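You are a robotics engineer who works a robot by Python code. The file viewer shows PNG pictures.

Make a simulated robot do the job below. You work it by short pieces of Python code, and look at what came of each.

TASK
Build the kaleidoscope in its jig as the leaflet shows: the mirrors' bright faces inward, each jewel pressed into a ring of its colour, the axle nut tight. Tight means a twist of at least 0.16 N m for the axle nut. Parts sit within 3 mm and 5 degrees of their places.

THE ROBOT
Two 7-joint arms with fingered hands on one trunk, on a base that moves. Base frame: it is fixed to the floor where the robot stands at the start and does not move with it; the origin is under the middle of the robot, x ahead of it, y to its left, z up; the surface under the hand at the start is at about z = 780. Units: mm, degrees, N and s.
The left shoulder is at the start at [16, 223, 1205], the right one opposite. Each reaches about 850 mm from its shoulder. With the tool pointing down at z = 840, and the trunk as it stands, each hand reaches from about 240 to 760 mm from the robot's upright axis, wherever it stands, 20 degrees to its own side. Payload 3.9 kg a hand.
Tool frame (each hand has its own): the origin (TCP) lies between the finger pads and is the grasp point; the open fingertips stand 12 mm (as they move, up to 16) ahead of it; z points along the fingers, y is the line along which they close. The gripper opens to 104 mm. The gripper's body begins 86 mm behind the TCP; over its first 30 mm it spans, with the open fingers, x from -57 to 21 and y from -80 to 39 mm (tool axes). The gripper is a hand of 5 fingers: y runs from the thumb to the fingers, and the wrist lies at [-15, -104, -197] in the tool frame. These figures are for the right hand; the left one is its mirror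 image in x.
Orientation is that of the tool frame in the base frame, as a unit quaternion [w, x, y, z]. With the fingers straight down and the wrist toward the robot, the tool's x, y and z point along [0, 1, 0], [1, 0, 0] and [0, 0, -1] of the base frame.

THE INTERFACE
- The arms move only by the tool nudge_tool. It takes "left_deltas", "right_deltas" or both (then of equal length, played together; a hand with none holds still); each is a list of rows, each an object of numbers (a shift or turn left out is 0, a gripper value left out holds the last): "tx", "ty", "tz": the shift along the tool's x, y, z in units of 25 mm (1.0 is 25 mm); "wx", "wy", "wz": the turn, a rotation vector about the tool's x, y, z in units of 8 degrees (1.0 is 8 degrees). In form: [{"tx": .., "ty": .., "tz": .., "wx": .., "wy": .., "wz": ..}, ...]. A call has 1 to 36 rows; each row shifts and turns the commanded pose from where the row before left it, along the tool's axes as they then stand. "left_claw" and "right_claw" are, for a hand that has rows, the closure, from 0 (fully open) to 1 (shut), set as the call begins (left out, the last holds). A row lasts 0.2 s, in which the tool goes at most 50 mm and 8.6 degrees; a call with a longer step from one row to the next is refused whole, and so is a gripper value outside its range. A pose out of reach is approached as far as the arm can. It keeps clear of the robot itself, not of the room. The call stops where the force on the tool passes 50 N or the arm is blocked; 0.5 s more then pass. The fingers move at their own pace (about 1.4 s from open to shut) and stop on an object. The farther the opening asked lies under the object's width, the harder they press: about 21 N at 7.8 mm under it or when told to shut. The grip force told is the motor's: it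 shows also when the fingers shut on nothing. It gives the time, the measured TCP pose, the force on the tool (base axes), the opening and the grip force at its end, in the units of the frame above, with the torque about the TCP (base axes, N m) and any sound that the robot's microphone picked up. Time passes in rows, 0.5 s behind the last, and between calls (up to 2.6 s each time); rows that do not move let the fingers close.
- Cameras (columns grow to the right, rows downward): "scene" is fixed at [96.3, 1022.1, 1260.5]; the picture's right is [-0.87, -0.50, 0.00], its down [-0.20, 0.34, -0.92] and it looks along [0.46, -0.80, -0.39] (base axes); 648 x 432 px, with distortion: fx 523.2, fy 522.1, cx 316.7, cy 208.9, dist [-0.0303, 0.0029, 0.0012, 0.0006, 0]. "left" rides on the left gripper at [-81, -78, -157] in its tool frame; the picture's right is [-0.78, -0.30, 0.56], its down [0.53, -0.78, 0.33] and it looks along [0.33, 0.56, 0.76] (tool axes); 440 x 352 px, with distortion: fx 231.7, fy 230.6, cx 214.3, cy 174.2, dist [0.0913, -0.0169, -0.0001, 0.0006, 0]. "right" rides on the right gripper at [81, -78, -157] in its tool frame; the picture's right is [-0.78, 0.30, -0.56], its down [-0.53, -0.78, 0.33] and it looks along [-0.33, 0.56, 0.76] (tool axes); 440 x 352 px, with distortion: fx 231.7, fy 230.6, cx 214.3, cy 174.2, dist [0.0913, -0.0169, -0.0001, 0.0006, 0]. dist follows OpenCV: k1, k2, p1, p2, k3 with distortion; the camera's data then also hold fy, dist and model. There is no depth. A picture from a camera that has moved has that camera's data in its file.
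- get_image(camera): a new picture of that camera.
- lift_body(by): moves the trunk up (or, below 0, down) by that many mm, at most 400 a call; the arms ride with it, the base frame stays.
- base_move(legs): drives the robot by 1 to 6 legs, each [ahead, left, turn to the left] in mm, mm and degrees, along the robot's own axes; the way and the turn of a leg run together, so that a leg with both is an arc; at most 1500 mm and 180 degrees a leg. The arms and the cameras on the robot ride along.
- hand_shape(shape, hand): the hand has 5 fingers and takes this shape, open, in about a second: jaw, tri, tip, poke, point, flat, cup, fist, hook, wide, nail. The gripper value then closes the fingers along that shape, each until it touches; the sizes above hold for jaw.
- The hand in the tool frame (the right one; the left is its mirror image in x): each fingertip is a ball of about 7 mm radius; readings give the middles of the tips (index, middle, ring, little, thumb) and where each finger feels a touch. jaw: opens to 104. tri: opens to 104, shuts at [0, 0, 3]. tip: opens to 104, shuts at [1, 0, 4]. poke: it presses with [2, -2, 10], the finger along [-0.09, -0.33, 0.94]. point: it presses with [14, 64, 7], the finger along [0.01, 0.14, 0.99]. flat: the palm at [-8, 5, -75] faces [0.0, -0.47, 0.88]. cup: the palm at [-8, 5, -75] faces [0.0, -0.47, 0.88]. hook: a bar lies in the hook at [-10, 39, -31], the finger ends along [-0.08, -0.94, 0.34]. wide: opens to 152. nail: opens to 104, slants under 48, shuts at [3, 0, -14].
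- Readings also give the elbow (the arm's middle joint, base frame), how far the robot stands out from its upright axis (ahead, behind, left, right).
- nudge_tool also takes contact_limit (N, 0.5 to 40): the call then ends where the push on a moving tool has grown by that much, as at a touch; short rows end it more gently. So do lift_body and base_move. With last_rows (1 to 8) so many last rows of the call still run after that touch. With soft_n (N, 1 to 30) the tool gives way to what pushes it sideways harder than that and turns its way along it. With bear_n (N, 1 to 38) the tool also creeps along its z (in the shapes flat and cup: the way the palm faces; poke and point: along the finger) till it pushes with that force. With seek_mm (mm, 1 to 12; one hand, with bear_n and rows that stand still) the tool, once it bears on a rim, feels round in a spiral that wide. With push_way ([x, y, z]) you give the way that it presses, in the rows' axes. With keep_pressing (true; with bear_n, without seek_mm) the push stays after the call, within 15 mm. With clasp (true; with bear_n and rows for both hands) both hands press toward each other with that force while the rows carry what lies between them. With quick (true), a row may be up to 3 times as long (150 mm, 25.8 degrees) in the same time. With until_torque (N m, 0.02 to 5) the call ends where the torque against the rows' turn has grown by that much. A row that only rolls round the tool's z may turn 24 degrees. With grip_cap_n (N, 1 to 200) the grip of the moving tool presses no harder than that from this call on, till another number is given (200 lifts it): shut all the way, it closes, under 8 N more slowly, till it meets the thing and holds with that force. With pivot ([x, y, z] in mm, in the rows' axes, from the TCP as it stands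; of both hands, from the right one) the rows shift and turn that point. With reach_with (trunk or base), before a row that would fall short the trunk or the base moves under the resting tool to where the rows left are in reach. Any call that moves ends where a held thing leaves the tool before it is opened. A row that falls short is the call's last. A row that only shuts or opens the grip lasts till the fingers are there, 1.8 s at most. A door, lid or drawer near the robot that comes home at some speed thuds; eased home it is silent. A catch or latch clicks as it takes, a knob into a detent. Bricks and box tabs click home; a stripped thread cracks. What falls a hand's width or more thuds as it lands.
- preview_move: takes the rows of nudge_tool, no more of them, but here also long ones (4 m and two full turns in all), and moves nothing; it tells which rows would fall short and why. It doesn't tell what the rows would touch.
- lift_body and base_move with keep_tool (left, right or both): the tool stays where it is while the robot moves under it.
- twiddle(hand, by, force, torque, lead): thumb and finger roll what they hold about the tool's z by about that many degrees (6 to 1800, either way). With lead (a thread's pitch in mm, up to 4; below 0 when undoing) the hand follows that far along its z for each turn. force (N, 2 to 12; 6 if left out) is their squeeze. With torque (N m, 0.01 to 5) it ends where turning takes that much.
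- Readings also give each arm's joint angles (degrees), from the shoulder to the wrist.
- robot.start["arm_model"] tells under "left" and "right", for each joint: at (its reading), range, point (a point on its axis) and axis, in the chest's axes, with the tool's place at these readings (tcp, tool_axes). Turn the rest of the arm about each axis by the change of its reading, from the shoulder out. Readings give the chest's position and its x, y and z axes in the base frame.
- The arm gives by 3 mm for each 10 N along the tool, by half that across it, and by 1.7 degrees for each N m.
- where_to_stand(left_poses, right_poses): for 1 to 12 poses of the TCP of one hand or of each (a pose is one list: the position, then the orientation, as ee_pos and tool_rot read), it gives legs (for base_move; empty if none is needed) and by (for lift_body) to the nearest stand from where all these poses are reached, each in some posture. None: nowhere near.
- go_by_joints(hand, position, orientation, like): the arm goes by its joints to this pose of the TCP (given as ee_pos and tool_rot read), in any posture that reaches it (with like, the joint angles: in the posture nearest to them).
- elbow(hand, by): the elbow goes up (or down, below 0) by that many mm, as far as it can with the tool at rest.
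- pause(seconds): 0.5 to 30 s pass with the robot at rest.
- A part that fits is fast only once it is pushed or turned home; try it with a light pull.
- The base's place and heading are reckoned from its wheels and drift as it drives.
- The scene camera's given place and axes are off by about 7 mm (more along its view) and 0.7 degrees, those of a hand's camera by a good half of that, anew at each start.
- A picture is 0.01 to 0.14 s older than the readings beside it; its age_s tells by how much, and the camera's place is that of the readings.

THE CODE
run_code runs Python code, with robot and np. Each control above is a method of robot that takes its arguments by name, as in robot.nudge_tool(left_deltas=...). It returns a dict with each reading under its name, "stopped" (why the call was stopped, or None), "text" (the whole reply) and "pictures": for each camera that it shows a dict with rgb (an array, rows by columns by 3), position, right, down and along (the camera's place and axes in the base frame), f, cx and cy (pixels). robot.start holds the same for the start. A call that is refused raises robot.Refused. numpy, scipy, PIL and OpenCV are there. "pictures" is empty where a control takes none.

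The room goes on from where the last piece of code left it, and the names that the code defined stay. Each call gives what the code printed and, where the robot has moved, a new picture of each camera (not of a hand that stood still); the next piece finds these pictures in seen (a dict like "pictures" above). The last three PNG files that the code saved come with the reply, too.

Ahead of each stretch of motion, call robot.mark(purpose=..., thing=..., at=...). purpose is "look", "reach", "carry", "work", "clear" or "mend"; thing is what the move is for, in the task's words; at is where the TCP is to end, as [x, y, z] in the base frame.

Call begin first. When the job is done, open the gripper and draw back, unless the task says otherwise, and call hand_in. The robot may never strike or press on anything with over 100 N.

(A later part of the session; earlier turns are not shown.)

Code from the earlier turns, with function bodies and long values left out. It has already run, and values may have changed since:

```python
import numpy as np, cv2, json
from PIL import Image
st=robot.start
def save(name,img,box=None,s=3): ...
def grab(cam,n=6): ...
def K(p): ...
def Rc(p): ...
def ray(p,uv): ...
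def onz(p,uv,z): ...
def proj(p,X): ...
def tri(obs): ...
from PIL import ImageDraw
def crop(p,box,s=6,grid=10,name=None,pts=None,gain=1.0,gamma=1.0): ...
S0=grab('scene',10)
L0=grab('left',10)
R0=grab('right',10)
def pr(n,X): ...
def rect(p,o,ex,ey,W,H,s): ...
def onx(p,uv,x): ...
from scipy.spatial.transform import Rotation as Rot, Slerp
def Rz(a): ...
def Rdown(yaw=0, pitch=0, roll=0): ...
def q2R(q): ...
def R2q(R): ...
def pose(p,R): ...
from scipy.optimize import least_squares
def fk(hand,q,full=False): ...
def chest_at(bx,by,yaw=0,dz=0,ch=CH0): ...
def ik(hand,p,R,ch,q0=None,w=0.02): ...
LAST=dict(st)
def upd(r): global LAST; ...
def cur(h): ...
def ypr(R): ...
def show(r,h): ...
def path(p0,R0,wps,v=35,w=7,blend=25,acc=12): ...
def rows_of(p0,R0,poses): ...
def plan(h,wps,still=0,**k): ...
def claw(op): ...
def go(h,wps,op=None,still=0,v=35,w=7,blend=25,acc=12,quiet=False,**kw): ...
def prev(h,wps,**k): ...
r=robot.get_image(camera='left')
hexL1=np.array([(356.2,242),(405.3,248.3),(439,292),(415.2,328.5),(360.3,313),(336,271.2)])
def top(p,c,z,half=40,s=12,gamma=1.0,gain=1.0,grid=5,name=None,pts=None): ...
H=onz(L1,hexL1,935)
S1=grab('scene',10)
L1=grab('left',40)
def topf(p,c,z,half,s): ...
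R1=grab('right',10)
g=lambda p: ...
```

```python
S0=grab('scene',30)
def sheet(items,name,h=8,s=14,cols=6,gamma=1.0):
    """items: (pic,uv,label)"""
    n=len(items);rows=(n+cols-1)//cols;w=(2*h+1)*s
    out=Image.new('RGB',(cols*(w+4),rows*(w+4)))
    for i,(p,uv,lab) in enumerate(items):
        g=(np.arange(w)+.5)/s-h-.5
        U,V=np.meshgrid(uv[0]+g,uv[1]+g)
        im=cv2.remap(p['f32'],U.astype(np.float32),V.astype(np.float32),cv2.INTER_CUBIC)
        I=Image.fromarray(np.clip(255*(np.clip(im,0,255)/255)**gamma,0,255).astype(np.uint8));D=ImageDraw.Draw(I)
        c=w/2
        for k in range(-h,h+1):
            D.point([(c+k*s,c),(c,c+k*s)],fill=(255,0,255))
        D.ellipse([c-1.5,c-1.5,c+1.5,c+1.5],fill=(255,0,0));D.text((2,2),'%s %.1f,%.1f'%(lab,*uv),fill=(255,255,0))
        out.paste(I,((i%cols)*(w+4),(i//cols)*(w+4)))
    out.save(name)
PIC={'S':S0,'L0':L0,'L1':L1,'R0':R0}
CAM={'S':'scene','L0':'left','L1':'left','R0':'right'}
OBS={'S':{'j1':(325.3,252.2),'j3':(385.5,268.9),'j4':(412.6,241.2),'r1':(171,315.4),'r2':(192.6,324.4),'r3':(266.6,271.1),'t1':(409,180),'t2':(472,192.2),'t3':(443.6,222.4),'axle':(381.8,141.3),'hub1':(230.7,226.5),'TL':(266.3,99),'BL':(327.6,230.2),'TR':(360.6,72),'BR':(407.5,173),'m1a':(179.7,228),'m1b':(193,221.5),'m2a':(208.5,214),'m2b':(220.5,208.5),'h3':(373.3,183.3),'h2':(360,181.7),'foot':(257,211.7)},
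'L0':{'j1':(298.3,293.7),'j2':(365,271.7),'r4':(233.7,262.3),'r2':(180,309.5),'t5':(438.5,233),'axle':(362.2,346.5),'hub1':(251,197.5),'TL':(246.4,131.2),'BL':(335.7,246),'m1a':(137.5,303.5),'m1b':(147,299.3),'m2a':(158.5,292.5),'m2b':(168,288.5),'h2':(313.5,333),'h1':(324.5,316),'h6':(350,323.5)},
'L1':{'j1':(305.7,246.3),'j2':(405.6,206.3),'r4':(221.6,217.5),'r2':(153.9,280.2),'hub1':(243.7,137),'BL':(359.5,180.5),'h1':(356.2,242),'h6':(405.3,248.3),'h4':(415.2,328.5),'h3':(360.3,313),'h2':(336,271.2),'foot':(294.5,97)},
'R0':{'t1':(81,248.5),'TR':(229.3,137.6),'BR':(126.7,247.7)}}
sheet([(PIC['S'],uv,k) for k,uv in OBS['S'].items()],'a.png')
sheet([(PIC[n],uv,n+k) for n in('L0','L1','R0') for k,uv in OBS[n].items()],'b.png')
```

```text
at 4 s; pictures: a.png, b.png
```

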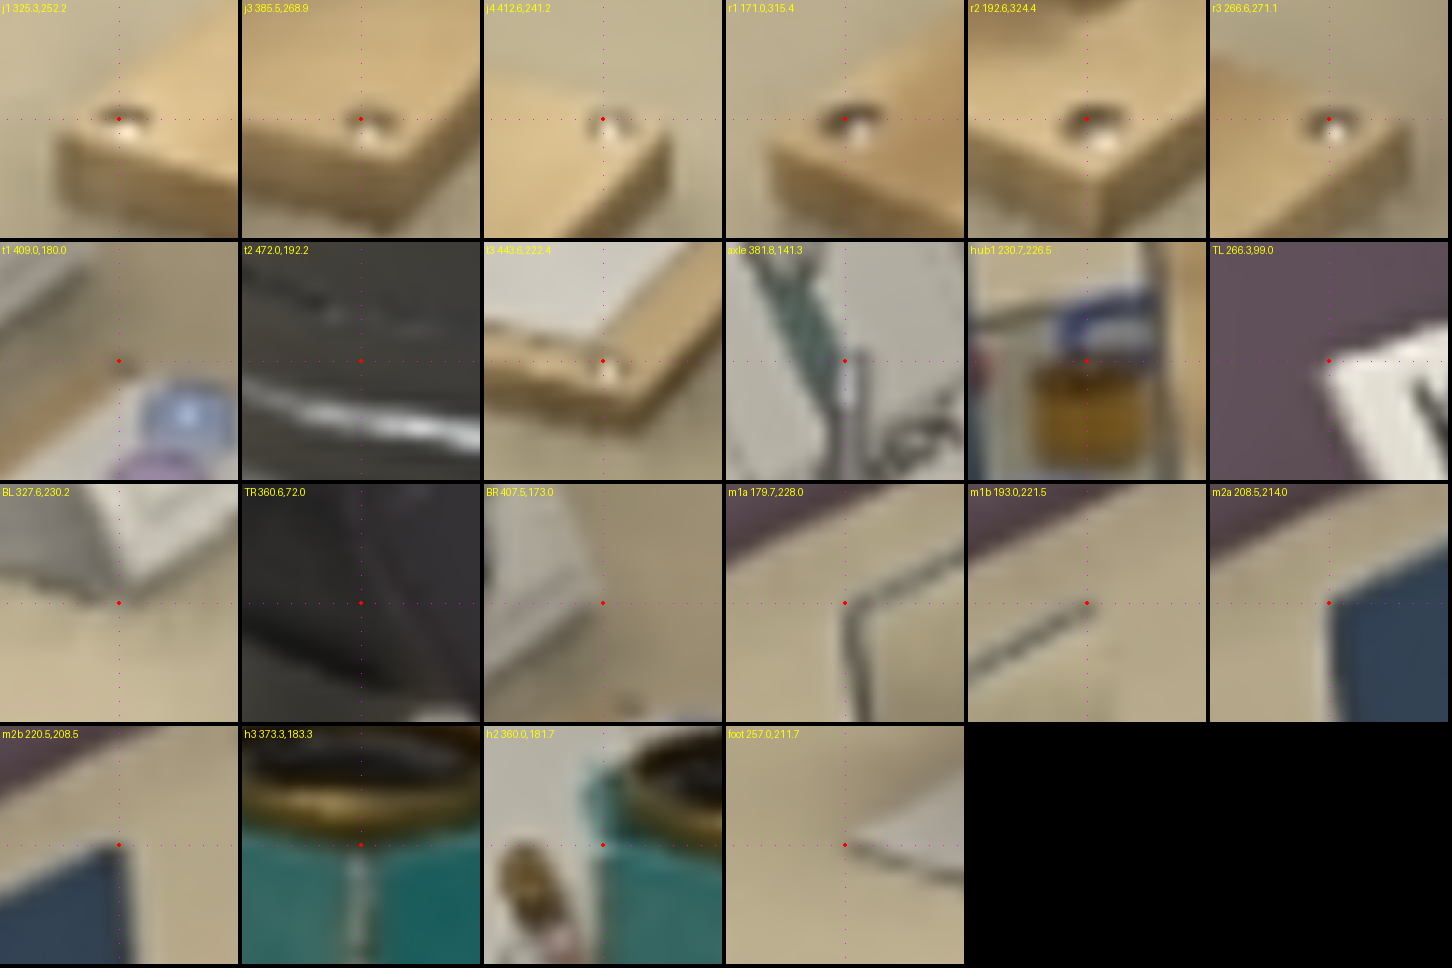

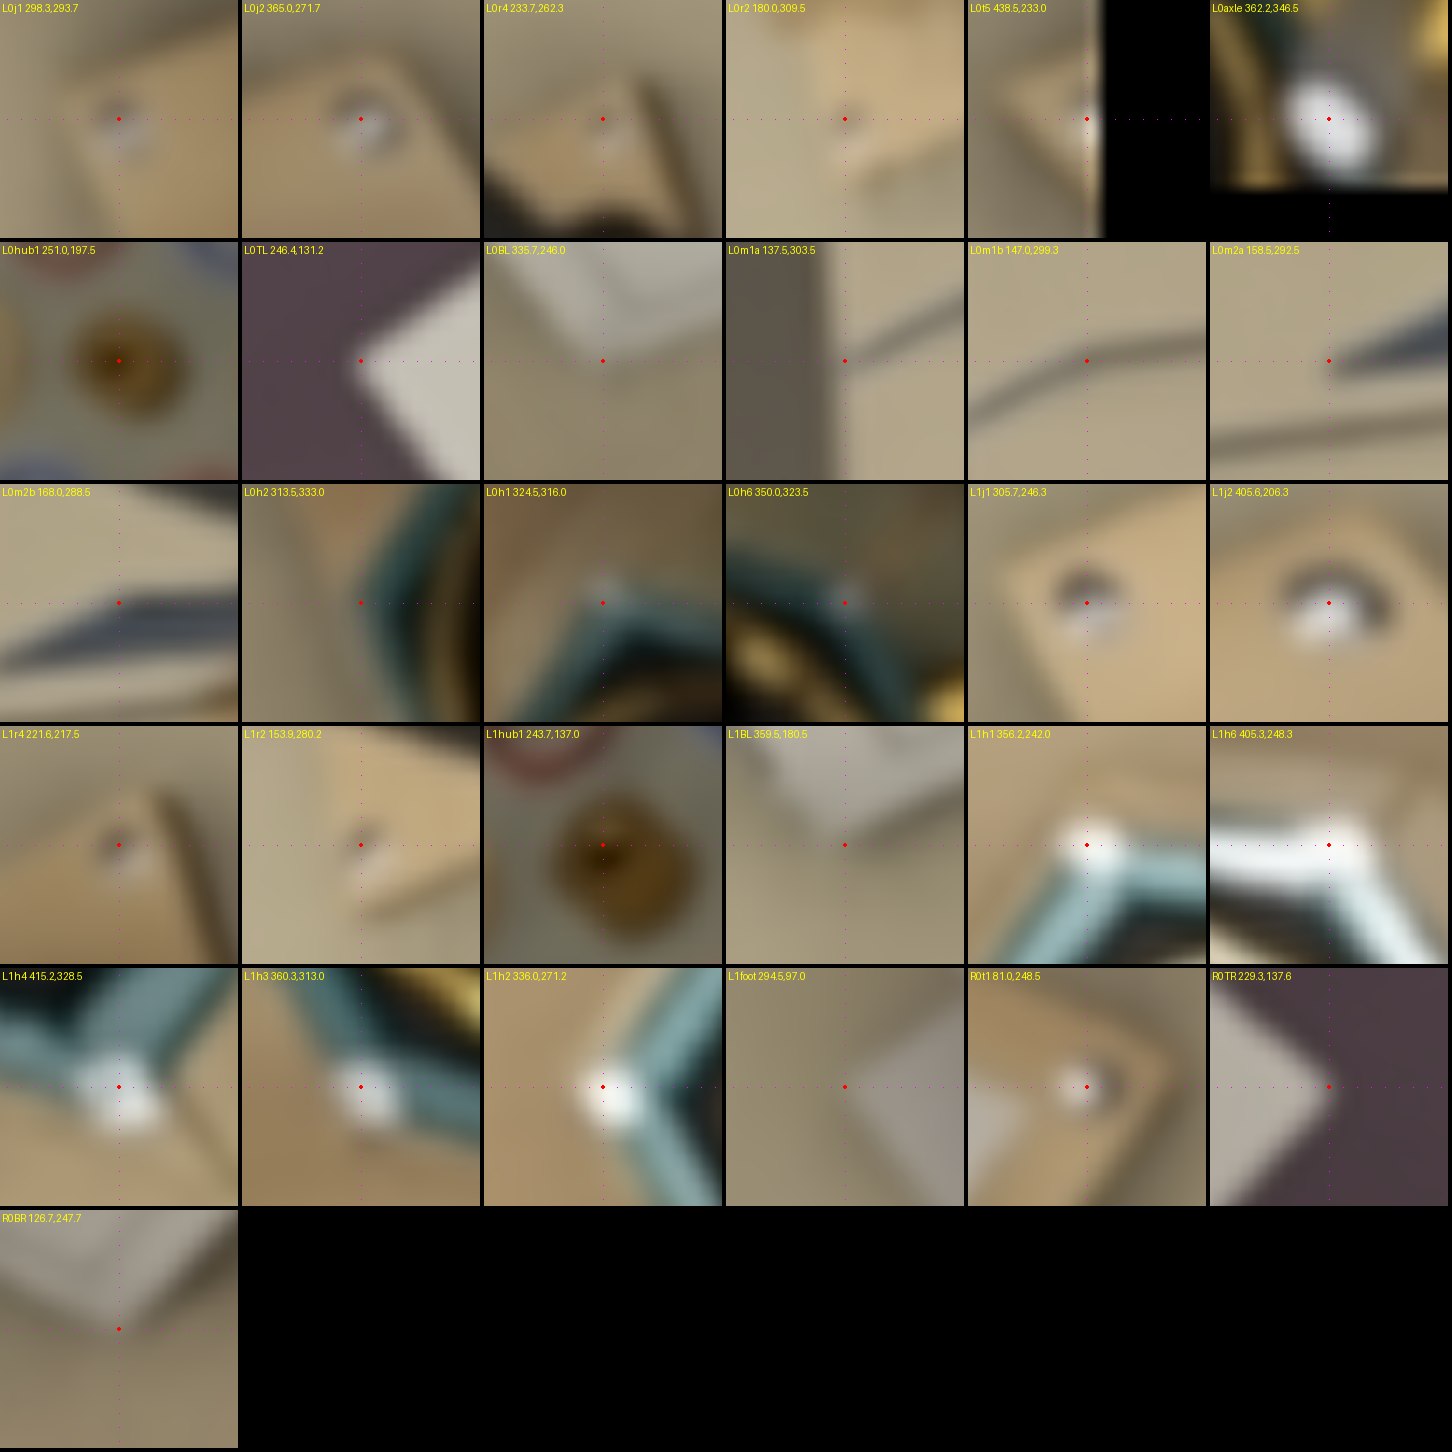

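```python
OBS={'S':{'j1':(325.7,252.4),'j3':(386.2,269.3),'j4':(413.1,241.5),'r1':(171.6,315.8),'r2':(193.1,324.9),'r3':(266.9,271.5),'t1':(409.3,180.3),'t2':(472.4,192.6),'t3':(443.9,222.8),'axle':(382.2,141.0),'hub1':(230.9,227.2),'TL':(265.6,99.3),'BL':(328,230),'TR':(360.9,72),'BR':(407.5,173),'m1a':(180.2,228.2),'m1b':(193.3,221.7),'m2a':(208.7,214),'m2b':(220.8,208.3),'h3':(373.4,183.6),'foot':(257.2,211.7)},
'L0':{'j1':(298.5,294.3),'j2':(365.4,272),'r4':(233.9,262.7),'r2':(180.2,310),'axle':(362.4,346.9),'hub1':(250.8,197.7),'TL':(245.6,131.5),'BL':(335.5,246.2),'m1a':(137.3,304.3),'m1b':(147.3,299.4),'m2a':(157.8,293.6),'m2b':(168.3,288.3),'h1':(324.7,315.3),'h6':(350,323.2)},
'L1':{'j1':(306,246.6),'j2':(406.1,206.4),'r4':(222,218),'r2':(154.3,280.7),'hub1':(243.7,138),'BL':(359,180.4),'h1':(356.4,242.1),'h6':(405.8,248.3),'h4':(415.4,329.1),'h3':(360.7,313.5),'h2':(336.5,271.7),'h5':(439.3,292.3),'foot':(294.5,96.8)},
'R0':{'t1':(81.5,248.4),'TR':(229.8,138),'BR':(126.8,247.8)}}
def attach(p,h,rd):
    p['ee']=(np.array(rd[h+'_ee_pos'],float),q2R(rd[h+'_tool_rot']));p['tips']=np.array(rd[h+'_fingertips']);p['hand']=h;return p
attach(L0,'left',st);attach(L1,'left',LAST);attach(R0,'right',st)
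def orth(M):
    u,s,vt=np.linalg.svd(M);return u@vt
MOUNT={'left':(np.array([-81,-78,-157.]),orth(np.array([[-0.776,-0.297,0.557],[0.535,-0.776,0.333],[0.333,0.556,0.761]]).T)),
       'right':(np.array([81,-78,-157.]),orth(np.array([[-0.776,0.297,-0.557],[-0.535,-0.776,0.333],[-0.333,0.556,0.761]]).T))}
def rv(v): return Rot.from_rotvec(np.radians(v)).as_matrix()
def lg(R): return np.degrees(Rot.from_matrix(R).as_rotvec())
def withpose(p,c,R):
    q=dict(p);q['position']=c;q['right'],q['down'],q['along']=R.T;return q
def projc(p,c,R,X):
    Xc=(X-c)@R;x=Xc[...,0]/Xc[...,2];y=Xc[...,1]/Xc[...,2]
    k1,k2,p1,p2,k3=p['dist'];r2=x*x+y*y;f=1+k1*r2+k2*r2*r2
    return np.stack([p['f']*(x*f+2*p1*x*y+p2*(r2+2*x*x))+p['cx'],p['fy']*(y*f+p1*(r2+2*y*y)+2*p2*x*y)+p['cy']],-1)
def toolprior(p):
    h=p['hand'];m,M=MOUNT[h];R2=Rc(p)@M.T;p1,R1=p['ee']
    R=R1@rv(lg(R1.T@R2)/2);p2=np.array(p['position'])-R@m
    return (p1+p2)/2,R
# observations of points fixed in the tool: (picture, picture whose tool pose counts, tool xyz, uv, sigma)
TOBS=[('L1','L1',(-8.5,21.8,4.1),(218.6,192.6),0.8),('L1','L1',(8.3,21.8,4.1),(203.8,201.6),0.8),
      ('S','L1',(8.3,21.8,4.1),(301.2,154.6),0.7),('S','L1',(0.4,-23.1,3.2),(326.2,156.7),0.7)]
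LM={};CAL={'scene':np.zeros(6),'left':np.zeros(6),'right':np.zeros(6)};DP={}
def campose(n,cal=None,dp=None):
    cal=CAL if cal is None else cal;dp=DP if dp is None else dp;p=PIC[n]
    if CAM[n]=='scene': return np.array(p['position'])+cal['scene'][:3],rv(cal['scene'][3:])@Rc(p)
    t,R=toolpose(n,dp);m,M=MOUNT[CAM[n]];e=cal[CAM[n]]
    return t+R@(m+e[:3]),R@rv(e[3:])@M
def toolpose(n,dp=None):
    dp=DP if dp is None else dp;p=PIC[n]
    if 'prior' not in p: p['prior']=toolprior(p)
    t,R=p['prior'];d=dp.get(n,np.zeros(6));return t+d[:3],rv(d[3:])@R
def C(n): return withpose(PIC[n],*campose(n))
ZG={'j':789,'r':789,'t':789,'h':935}
def shapes(L):
    r=[]
    for grp in (['j1','j2','j4','j3'],['r1','r4','r3','r2'],['t1','t2','t3','t5']):
        g=[k for k in grp if k in L]
        z=np.array([L[k][2] for k in g]);r+=list((z-z.mean())/0.1)
        if len(g)==4:
            a,b,c,d=[L[k][:2] for k in g];r+=list((a+c-b-d)/0.1);r.append((np.linalg.norm(a-c)-np.linalg.norm(b-d))/0.1)
    Hx=np.array([L['h%d'%i] for i in range(1,7)]);r+=list((Hx[:,2]-Hx[:,2].mean())/0.1)
    c=Hx.mean(0)[:2];zz=(Hx[:,0]-c[0])+1j*(Hx[:,1]-c[1]);w=zz*np.exp(-1j*np.radians(60)*np.arange(6));w=w-w.mean();r+=list(w.real/0.1)+list(w.imag/0.1)
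    r+=list((c-np.mean([L[k][:2] for k in('j1','j2','j3','j4')],0))/1.0)
    r.append((L['j1'][2]-L['r1'][2])/2)
    return r
def ba(verbose=True):
    for n in OBS:
        for k,uv in OBS[n].items():
            if k not in LM:
                ob=[(C(m),OBS[m][k]) for m in OBS if k in OBS[m]]
                LM[k]=tri(ob)[0] if len(ob)>1 else onz(C(n),uv,ZG.get(k[0],790))
    ks=list(LM);ns=[n for n in OBS if CAM[n]!='scene'];L0_={k:LM[k].copy() for k in ks}
    x0=np.r_[CAL['scene'],CAL['left'],CAL['right'],np.concatenate([DP.get(n,np.zeros(6)) for n in ns]),np.concatenate([LM[k] for k in ks])]
    def un(x):
        cal={'scene':x[:6],'left':x[6:12],'right':x[12:18]};dp={n:x[18+6*i:24+6*i] for i,n in enumerate(ns)};o=18+6*len(ns)
        return cal,dp,{k:x[o+3*i:o+3*i+3] for i,k in enumerate(ks)}
    def f(x,rep=False):
        cal,dp,L=un(x);r=[cal['scene']/[5,5,5,.5,.5,.5],cal['left']/[2.5,2.5,2.5,.3,.3,.3],cal['right']/[2.5,2.5,2.5,.3,.3,.3]]
        r+=[dp[n]/np.array(PIC[n].get('sig',[.7,.7,.7,.1,.1,.1])) for n in ns]
        cp={n:campose(n,cal,dp) for n in OBS}
        for n in OBS:
            if not OBS[n]: continue
            e=projc(PIC[n],*cp[n],np.array([L[k] for k in OBS[n]]))-np.array(list(OBS[n].values()));r.append(e.ravel()/0.3)
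            if rep: print(n,'rms %.2f'%np.sqrt((e**2).mean()),{k:tuple(np.round(v,1).tolist()) for k,v in zip(OBS[n],e) if np.abs(v).max()>0.5})
        for n,m,X,uv,s in TOBS:
            t,R=toolpose(m,dp);e=projc(PIC[n],*cp[n],t+R@np.array(X))-uv;r.append(e/s)
            if rep and np.abs(e).max()>0.7: print('tool obs',n,m,np.round(e,1))
        r.append(shapes(L));r+=[(L[k]-L0_[k])/200 for k in ks]
        return np.concatenate(r)
    s=least_squares(f,x0,loss='soft_l1',f_scale=2,max_nfev=30)
    cal,dp,L=un(s.x);CAL.update(cal);DP.update(dp);LM.update(L)
    if verbose:
        f(s.x,True)
        for k in CAL: print(k,np.round(CAL[k],2))
        for n in ns[-4:]: print(n,np.round(DP[n],2))
ba()
for k in LM: pr(k,LM[k])
```

```text
S rms 0.16 {'BL': (0.8, 0.1)}
L0 rms 0.19 {'m1b': (-0.5, -0.3)}
L1 rms 0.21 {'h5': (0.9, 0.0)}
R0 rms 0.04 {}
scene [ 1.24 -5.26 -2.45  0.37 -0.63 -0.15]
left [-2.02  0.17 -2.07  0.2   0.25  0.03]
right [ 0.04  0.06 -1.29  0.02 -0.06 -0.01]
L0 [-0.1  -0.09  0.12  0.    0.06  0.01]
L1 [ 0.07  0.18 -0.17  0.03 -0.04 -0.01]
R0 [ 0.01  0.    0.1  -0.    0.    0.  ]
j1 [524.3 251.3 792.2]
j3 [399.1 255.3 792.2]
j4 [395.1 130.5 792.2]
r1 [633.9 545.6 791. ]
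r2 [588.4 547.1 791. ]
r3 [582.4 362.1 791. ]
t1 [ 530.2 -209.1  787.6]
t2 [ 363.7 -198.8  787.6]
t3 [371.5   5.7 787.6]
axle [457.9 155.9 994.5]
hub1 [747.8 254.2 795.9]
TL [ 723.6  141.8 1044.9]
BL [575.3 145.4 782.9]
TR [ 710.5 -284.9 1042.5]
BR [ 561.6 -278.9  781. ]
m1a [609.5 527.2 938.7]
m1b [609.1 499.8 937.8]
m2a [607.7 467.6 938.4]
m2b [607.  439.8 937.5]
h3 [446.6 214.8 932.7]
foot [764.7 139.6 784.3]
j2 [520.2 126.4 792.2]
r4 [627.9 360.6 791. ]
h1 [487.  189.9 932.7]
h6 [472.5 166.5 932.7]
h4 [432.1 191.5 932.7]
h2 [474.  214.  932.7]
h5 [445.3 167.5 932.7]
at 4 s; pictures: none, as the robot has not moved
```

```python
def snap(n,h,N=12,scene=True):
    p=grab(h,N);attach(p,h,LAST);PIC[n]=p;CAM[n]=h;p['rd']=dict(LAST)
    if scene:
        s=grab('scene',N);PIC['S'+n]=s;CAM['S'+n]='scene'
    return p
robot.mark(purpose='reach',thing='mirror',at=[609.3,513.5,934])
Rm=Rdown(-1.7)
r=go('left',[((609.3,513.5,985),Rm),((609.3,513.5,934),Rm)],blend=25)
print(LAST['left_fingertips'],toolprior(snap('L2','left'))[0])
def tipsw(n):
    t,R=toolpose(n);return t+PIC[n]['tips']@R.T
mp=[LM[k] for k in('m1a','m1b','m2a','m2b','r1','r2','r3','r4')]
crop(C('L2'),(170,160,320,310),7,name='a.png',pts=proj(C('L2'),np.r_[mp,tipsw('L2')]))
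crop(C('SL2'),(150,180,250,260),10,name='b.png',pts=proj(C('SL2'),np.r_[mp,tipsw('L2')]))
```

```text
t 6.3 stop None | left p [609.  515.2 932.4] ypr [-1.8 -0.2 -0.3] F [-0.5, -0.9, -0.3] M [-0.03, -0.01, -0.02] open 29.6 gf 0.0
    left joints allow a turn about the tool's z of: [30.0, -100.0]
[[-8.8, 21.8, 4.2], [8.0, 21.7, 4.0], [24.6, -7.4, -55.2], [36.1, -8.2, -61.6], [0.4, -23.1, 3.2]] [608.28765983 515.25176487 932.51821492]
at 6 s; pictures: scene, left, a.png, b.png
```

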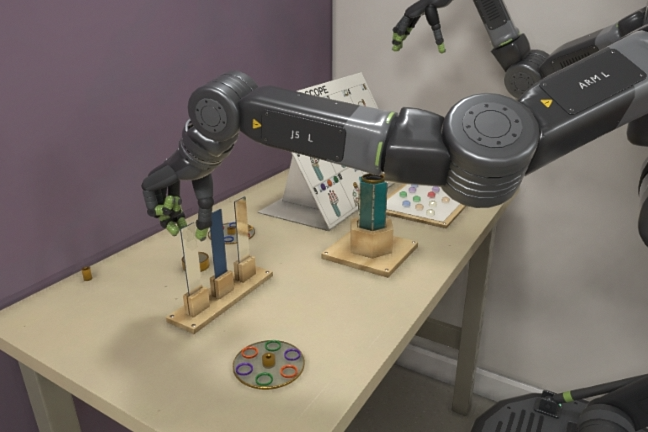

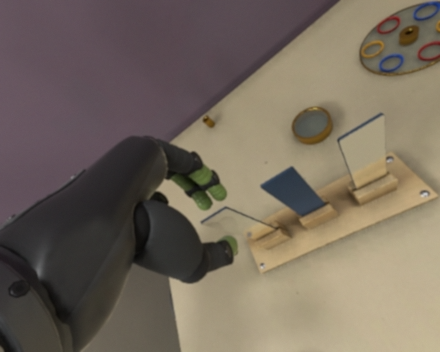

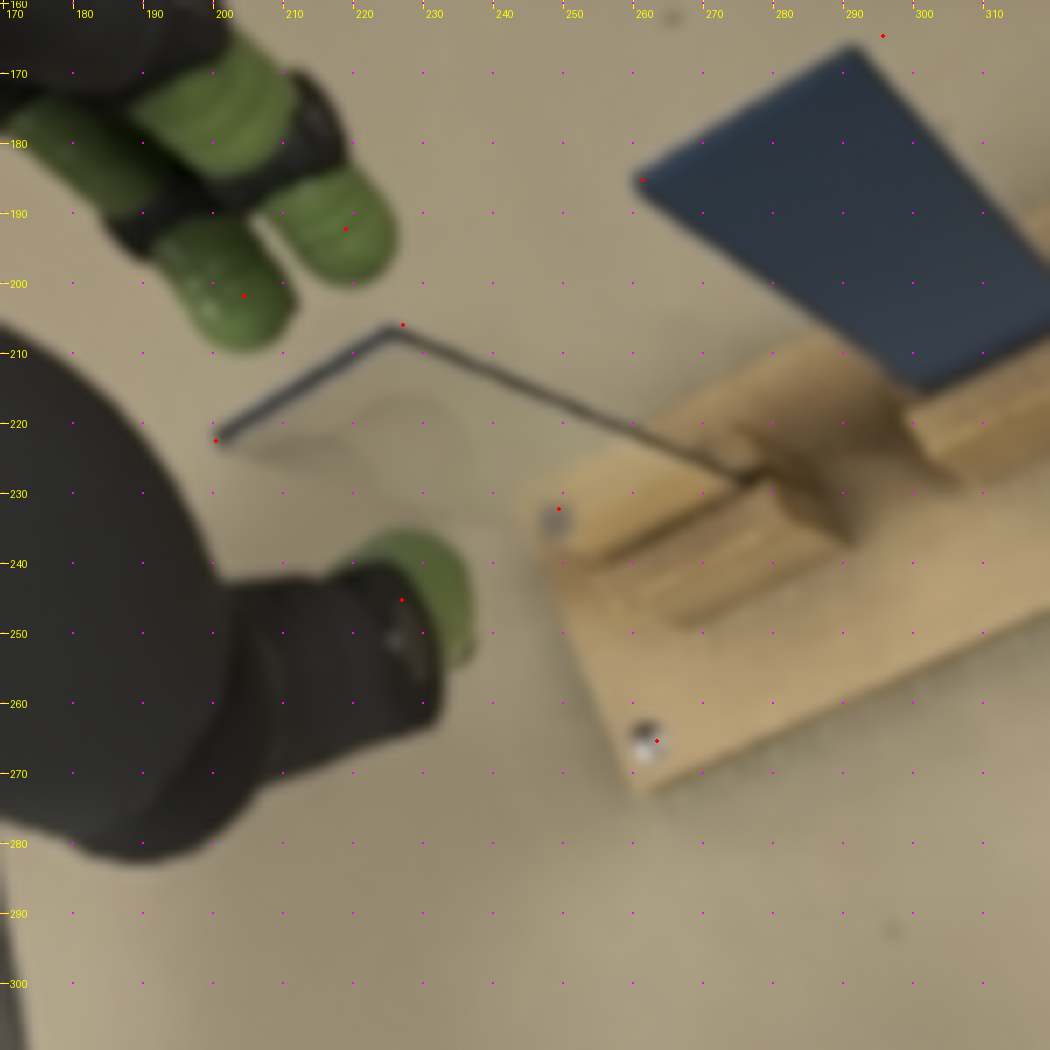

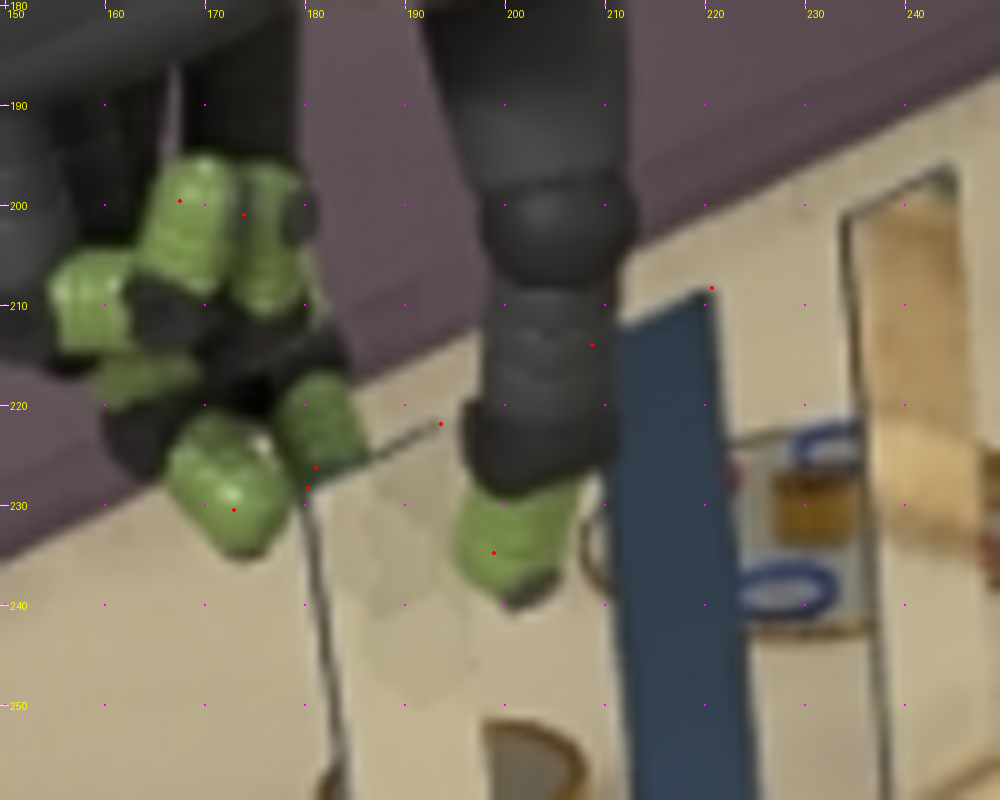

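```python
print(LAST['left_elbow'],LAST['left_joint angles'])
crop(C('L2'),(280,90,440,240),8,name='a.png')
crop(C('L2'),(340,0,440,90),10,name='b.png')
crop(C('L2'),(160,90,250,160),10,name='c.png',gamma=0.7)
```

```text
[208.8, 465.1, 1095.3] [57.4, 49.5, -33.4, 53.1, 63.2, -62.5, -13.0]
at 6 s; pictures: a.png, b.png, c.png
```

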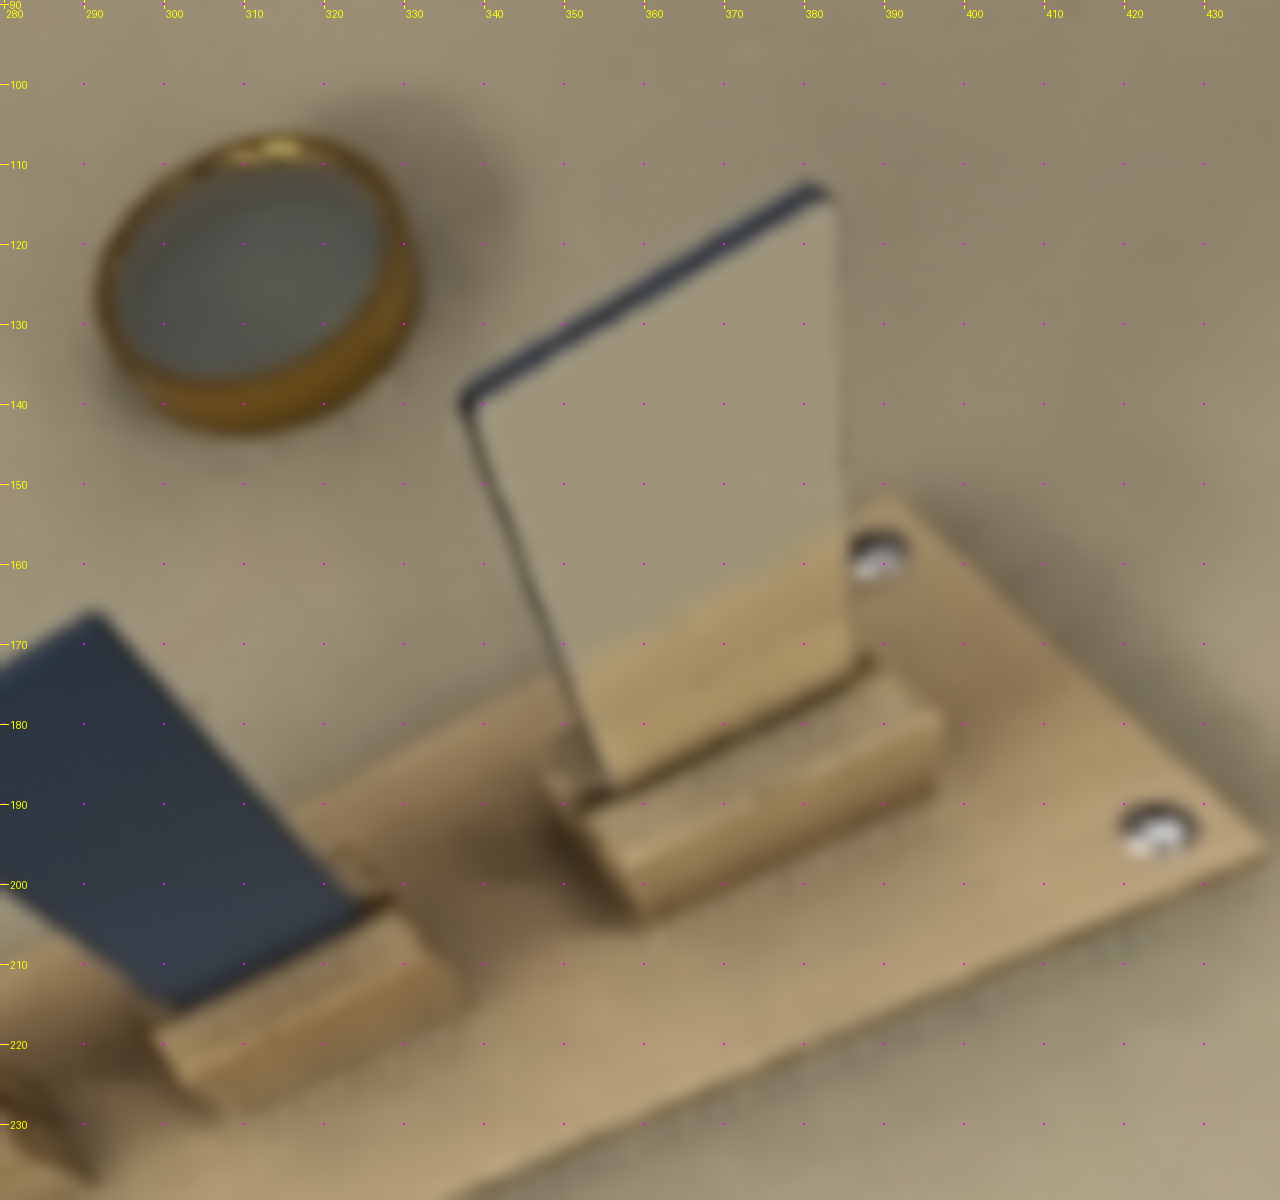

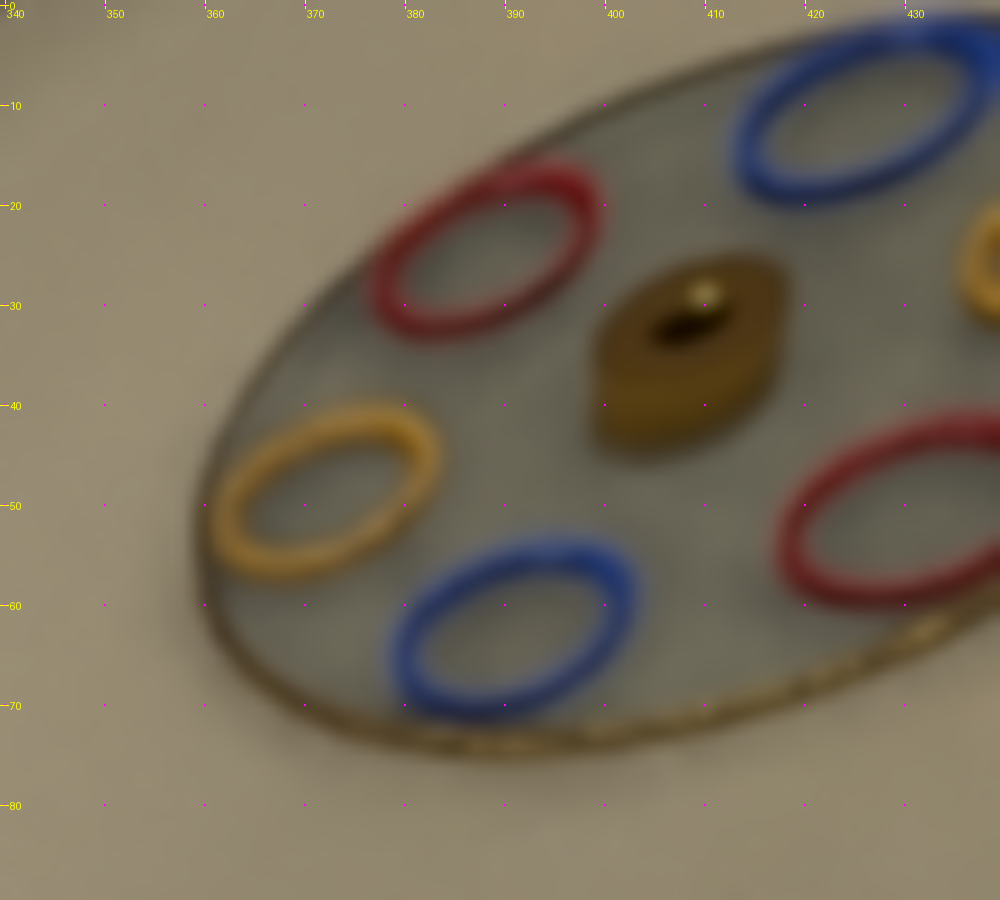

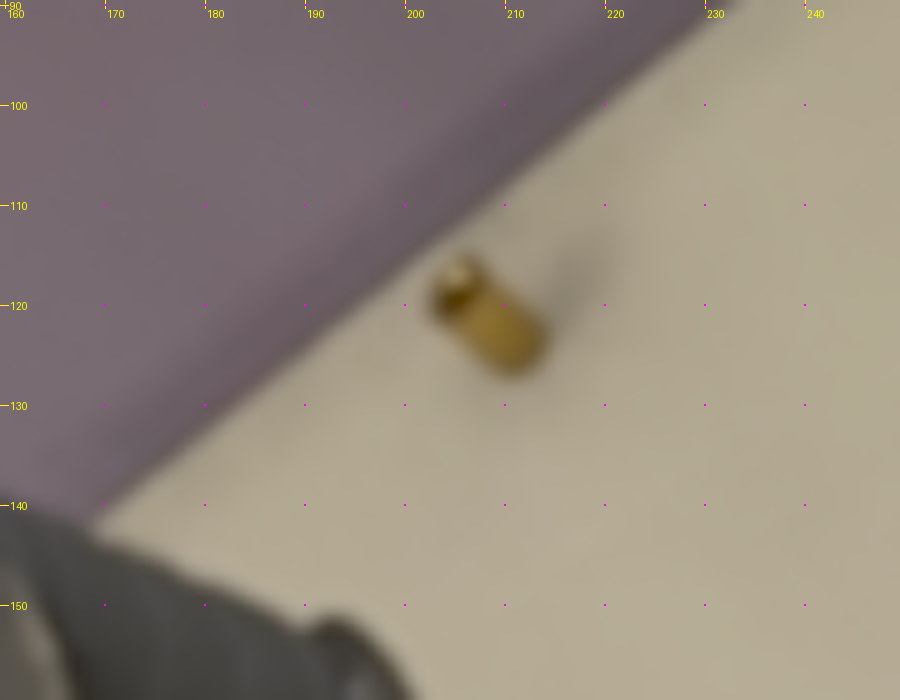

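```python
OBS['L2']={'r1':(249.0,233.9),'r2':(261.9,265.3),'r3':(424.3,193.1),'r4':(389.2,158.7),'m1a':(200.3,222.3),'m1b':(225.3,206.7),'m2a':(260.3,185.6),'m2b':(291.2,166.3),'m3a':(337.3,139.2),'m3b':(382,112.6),'hub1':(408.8,31.2),'spL':(205.3,118.4),'cap':(310.8,122.6)}
OBS['S'].update({'m3a':(234.1,201.0),'m3b':(244.5,195.9),'spL':(85.2,267.2),'cap':(194.9,257.0)})
OBS['L0']['cap']=(210.4,233.2)
TOBS+=[('S','L2',(8.3,21.8,4.1),(173.6,230.8),0.7),('S','L2',(0.4,-23.1,3.2),(199.8,234.7),0.7)]
ba()
for k in ('m1a','m1b','m2a','m2b','m3a','m3b','spL','cap','hub1','r1','r2','j1','axle'): pr(k,LM[k])
t,R=toolpose('L2');pr('tool',t);print(ypr(R))
for k in('m1a','m1b'): pr(k+' in tool',R.T@(LM[k]-t))
print(np.mean([LM['h%d'%i] for i in range(1,7)],0))
for uv in [(170,140.5),(230,91.5)]: pr('edge',onz(C('L2'),uv,781))
for uv in [(166,139),(222,91)]: pr('band',onz(C('L2'),uv,781))
```

```text
S rms 0.19 {'BL': (0.8, 0.1), 'm2b': (-0.6, 0.1)}
L0 rms 0.25 {'r4': (0.4, 0.6), 'm1b': (-0.6, -0.2)}
L1 rms 0.23 {'h5': (0.9, 0.0)}
R0 rms 0.04 {}
L2 rms 0.28 {'r1': (-0.5, -1.0)}
tool obs S L2 [ 0.1 -0.7]
scene [-0.89 -2.11 -0.89  0.39 -0.63 -0.14]
left [-2.83 -0.84 -3.81  0.15  0.26  0.1 ]
right [-0.03 -0.2  -1.86  0.06 -0.1  -0.02]
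L0 [ 0.02 -0.09  0.09 -0.01  0.06  0.03]
L1 [ 0.15  0.59 -0.35  0.02 -0.01  0.03]
R0 [-0.02 -0.    0.14 -0.01  0.01  0.  ]
L2 [-0.15 -0.43  0.14  0.03 -0.03 -0.07]
m1a [610.1 527.6 938.3]
m1b [609.4 500.9 937.8]
m2a [608.  467.8 938.2]
m2b [607.6 441.5 937.6]
m3a [605.6 408.8 938.7]
m3b [605.  381.8 938.2]
spL [860.9 526.2 804.3]
cap [720.5 395.2 798.7]
hub1 [749.3 253.8 795.5]
r1 [633.8 547.  790.3]
r2 [588.6 548.5 790.4]
j1 [524.1 251.2 791.4]
axle [457.2 155.4 994.6]
tool [608.1 514.8 932.7]
[-1.8 -0.2 -0.2]
m1a in tool [12.8  1.5 -5.7]
m1b in tool [-13.9   1.7  -5.1]
[458.88684267 190.32286911 932.62152981]
edge [907.1 629.5 781. ]
edge [900.5 464.  781. ]
band [920.  638.3 781. ]
band [917.7 476.6 781. ]
at 6 s; pictures: none, as the robot has not moved
```

```python
def rel(h,d,n=1,rot=None,still=0,op=None,quiet=False,frame='base',**kw):
    """straight relative move in n equal rows"""
    p,R=cur(h);d=np.array(d,float);t=(R.T@d if frame=='base' else d)/25/n
    w=np.zeros(3) if rot is None else (R.T@np.array(rot,float) if frame=='base' else np.array(rot,float))/8/n
    rows=[dict(tx=float(t[0]),ty=float(t[1]),tz=float(t[2]),wx=float(w[0]),wy=float(w[1]),wz=float(w[2])) for _ in range(n)]+[{} for _ in range(still)]
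    a={h+'_deltas':rows}
    if op is not None:a[h+'_claw']=claw(op)
    r=upd(robot.nudge_tool(**a,**kw))
    if not quiet: show(r,h)
    return r
r=rel('left',(0,2.0,0),n=1,still=4,op=0,frame='tool',grip_cap_n=15)
print(r['text'])
snap('L3','left')
crop(C('L3'),(170,160,320,310),7,name='a.png')
crop(C('SL3'),(150,180,250,330),7,name='b.png')
```

```text
t 7.7 stop None | left p [609.8 516.3 932.8] ypr [-1.8 -0.  -0.2] F [0.1, 0.1, 0.3] M [-0.02, 0.01, 0.02] open 0.0 gf 14.9
    left_touch: [[-9.3, -0.9, 4.6], [9.0, 0.1, 3.8], -, -, [-0.4, -3.2, 2.6]]
    left joints allow a turn about the tool's z of: [30.0, -100.0]
t: 7.7
left_ee_pos: [609.8, 516.3, 932.8]
left_tool_rot: [0.001, 0.718, 0.696, -0.001]
left_wrist_force: [0.1, 0.1, 0.3]
left_mean force: [0.36, -0.03, 0.1]
left_moment: [-0.02, 0.01, 0.02]
left_opening: 0.0
left_gripper_force: 14.9
left_shape: tri
left_fingertips: [[-8.7, 5.0, 4.7], [8.8, 6.5, 4.7], [25.0, -7.4, -56.0], [35.6, -7.8, -62.3], [-0.1, -8.8, 2.7]]
left_touch: [[-9.3, -0.9, 4.6], [9.0, 0.1, 3.8], -, -, [-0.4, -3.2, 2.6]]
left_joint angles: [57.9, 49.1, -33.5, 52.4, 63.0, -62.5, -13.3]
left_elbow: [208.0, 462.5, 1098.0]
right_ee_pos: [544.1, -258.6, 1117.0]
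right_tool_rot: [-0.001, 0.708, 0.707, 0.0]
right_wrist_force: [-0.2, -0.4, -0.5]
right_mean force: [-0.34, 0.04, 0.04]
right_moment: [0.0, 0.05, -0.01]
right_opening: 103.6
right_gripper_force: 0.1
right_shape: jaw
right_fingertips: [[6.0, 58.3, 4.1], [-10.8, 58.6, 3.7], [-27.7, 58.7, 0.1], [-43.1, 57.5, -18.7], [0.2, -58.8, 2.1]]
right_joint angles: [59.4, 21.3, -10.9, 99.0, 26.3, -115.1, 14.7]
right_elbow: [285.0, -336.7, 1062.8]
left joints allow a turn about the tool's z of: [30.0, -100.0]
trunk travel left (down, up): [-319.0, 72.0]
robot x, y, heading: [1.5, 0.8, -0.2]
stands out: [658.0, 354.0, 579.0, 405.0]
chest position: [-21.7, 1.1, 1206.8]
chest axes: [[0.9998, -0.0001, -0.0217], [0.0001, 1.0, -0.001], [0.0217, 0.001, 0.9998]]
at 8 s; pictures: scene, left, a.png, b.png
```

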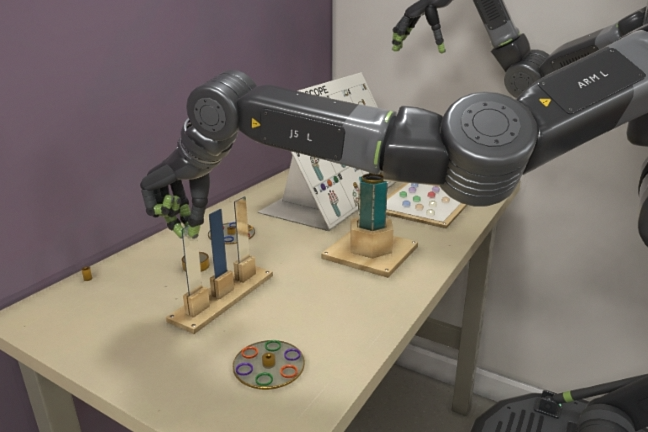

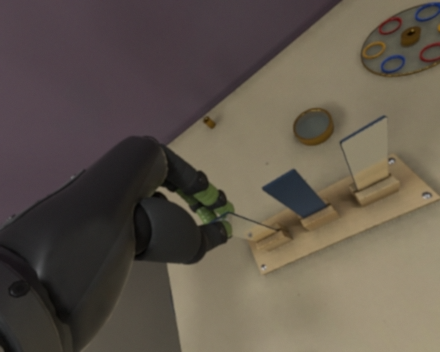

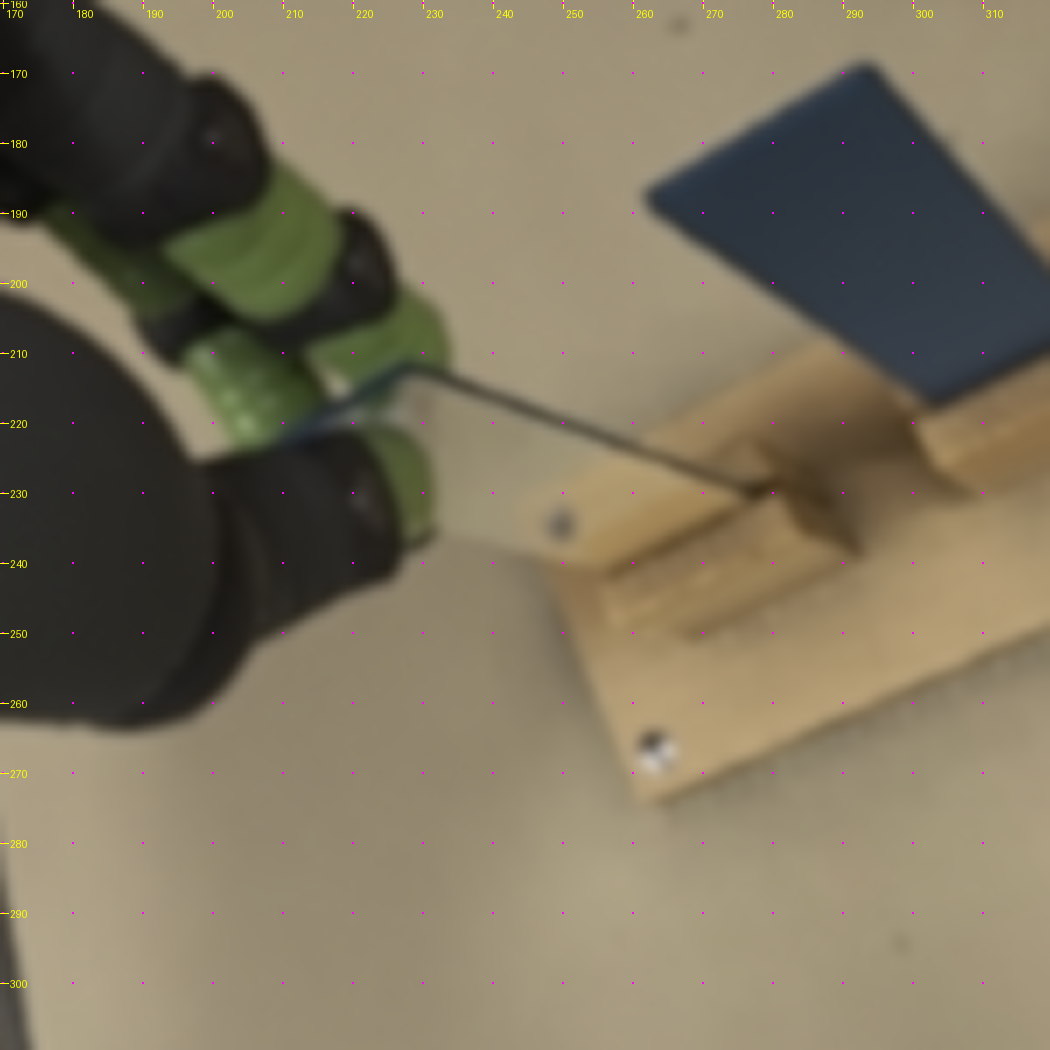

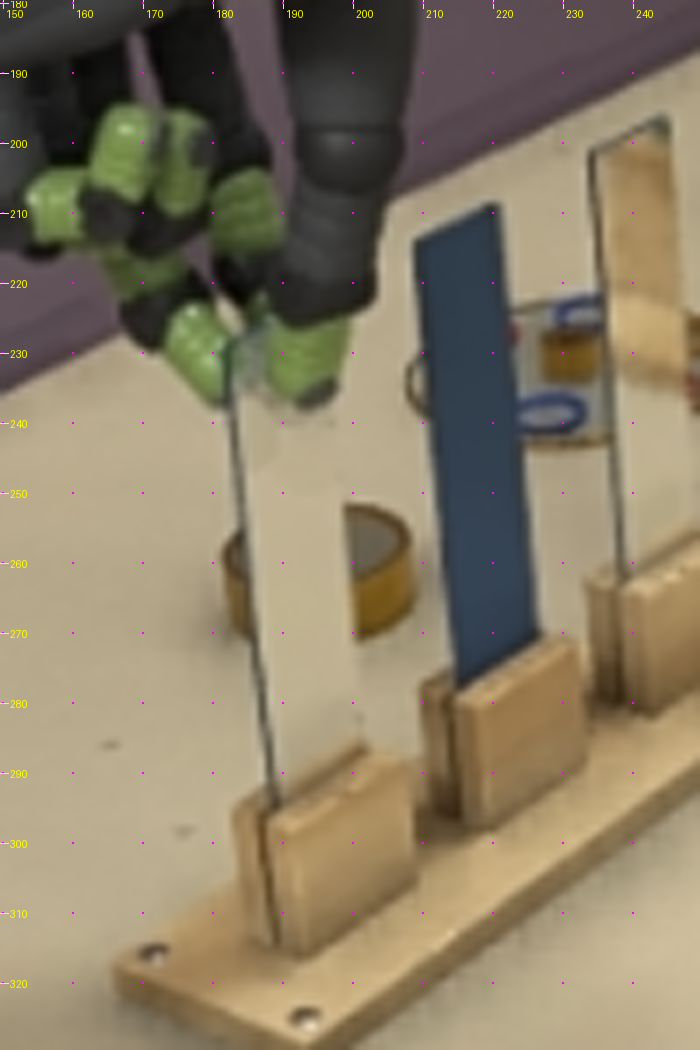

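```python
TUBE=np.mean([LM['h%d'%i] for i in range(1,7)],0)
Hx=np.array([LM['h%d'%i] for i in range(1,7)])-TUBE
TY=np.degrees(np.angle(((Hx[:,0]+1j*Hx[:,1])*np.exp(-1j*np.radians(60)*np.arange(6))).mean()));print(TUBE,TY)
def az(a): return np.array([np.cos(np.radians(a)),np.sin(np.radians(a)),0])
SLOT={k:TUBE+10.1*az(a+TY) for k,a in (('B',30),('C',150),('A',-90))};print(SLOT)
p,R=cur('left')
tgt=SLOT['B']+1.8*az(28);tgt[2]=1096
robot.mark(purpose='carry',thing='mirror',at=tgt.tolist())
RB=Rdown(30+TY-2)
r=rel('left',(0,0,42),n=5)
p,R=cur('left')
r=go('left',[(p+[0,0,30],R),((545,400,1096),Rdown(12)),(tgt,RB)],blend=40,v=30)
print(LAST['left_fingertips'],LAST.get('left_touch'))
snap('L4','left')
crop(C('L4'),(200,180,340,300),8,name='a.png')
crop(C('SL4'),(320,60,420,200),8,name='b.png')
```

```text
[458.88684267 190.32286911 932.62152981] -1.7573083782562784
{'B': array([467.78444884, 195.10226285, 932.62152981]), 'C': array([450.2989632 , 195.63872521, 932.62152981]), 'A': array([458.57711598, 180.22761927, 932.62152981])}
t 9.2 stop None | left p [610.1 516.1 974.5] ypr [-1.8 -0.  -0.2] F [-0.4, 0.0, -0.1] M [0.04, 0.02, -0.02] open 0.0 gf 14.6
    left_touch: [[-8.5, -0.8, 3.6], [9.8, -0.2, 3.1], -, -, [-0.7, -1.6, 2.8]]
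    left joints allow a turn about the tool's z of: [30.0, -100.0]
t 12.9 stop None | left p [ 470.6  194.2 1097.3] ypr [26.2  0.1  0.2] F [-0.2, -0.3, -0.9] M [-0.01, -0.01, 0.01] open 0.0 gf 15.1
    left_touch: [[-7.2, -0.4, 4.3], [9.4, 0.4, 3.0], -, -, [0.1, -2.0, 1.5]]
    left joints allow a turn about the tool's z of: [230.0, -110.0]
[[-7.4, 4.3, 4.7], [8.4, 5.4, 4.1], [24.8, -4.2, -66.0], [37.6, -6.3, -70.3], [1.5, -6.4, 2.8]] [[-7.2, -0.4, 4.3], [9.4, 0.4, 3.0], None, None, [0.1, -2.0, 1.5]]
at 13 s; pictures: scene, left, a.png, b.png
```

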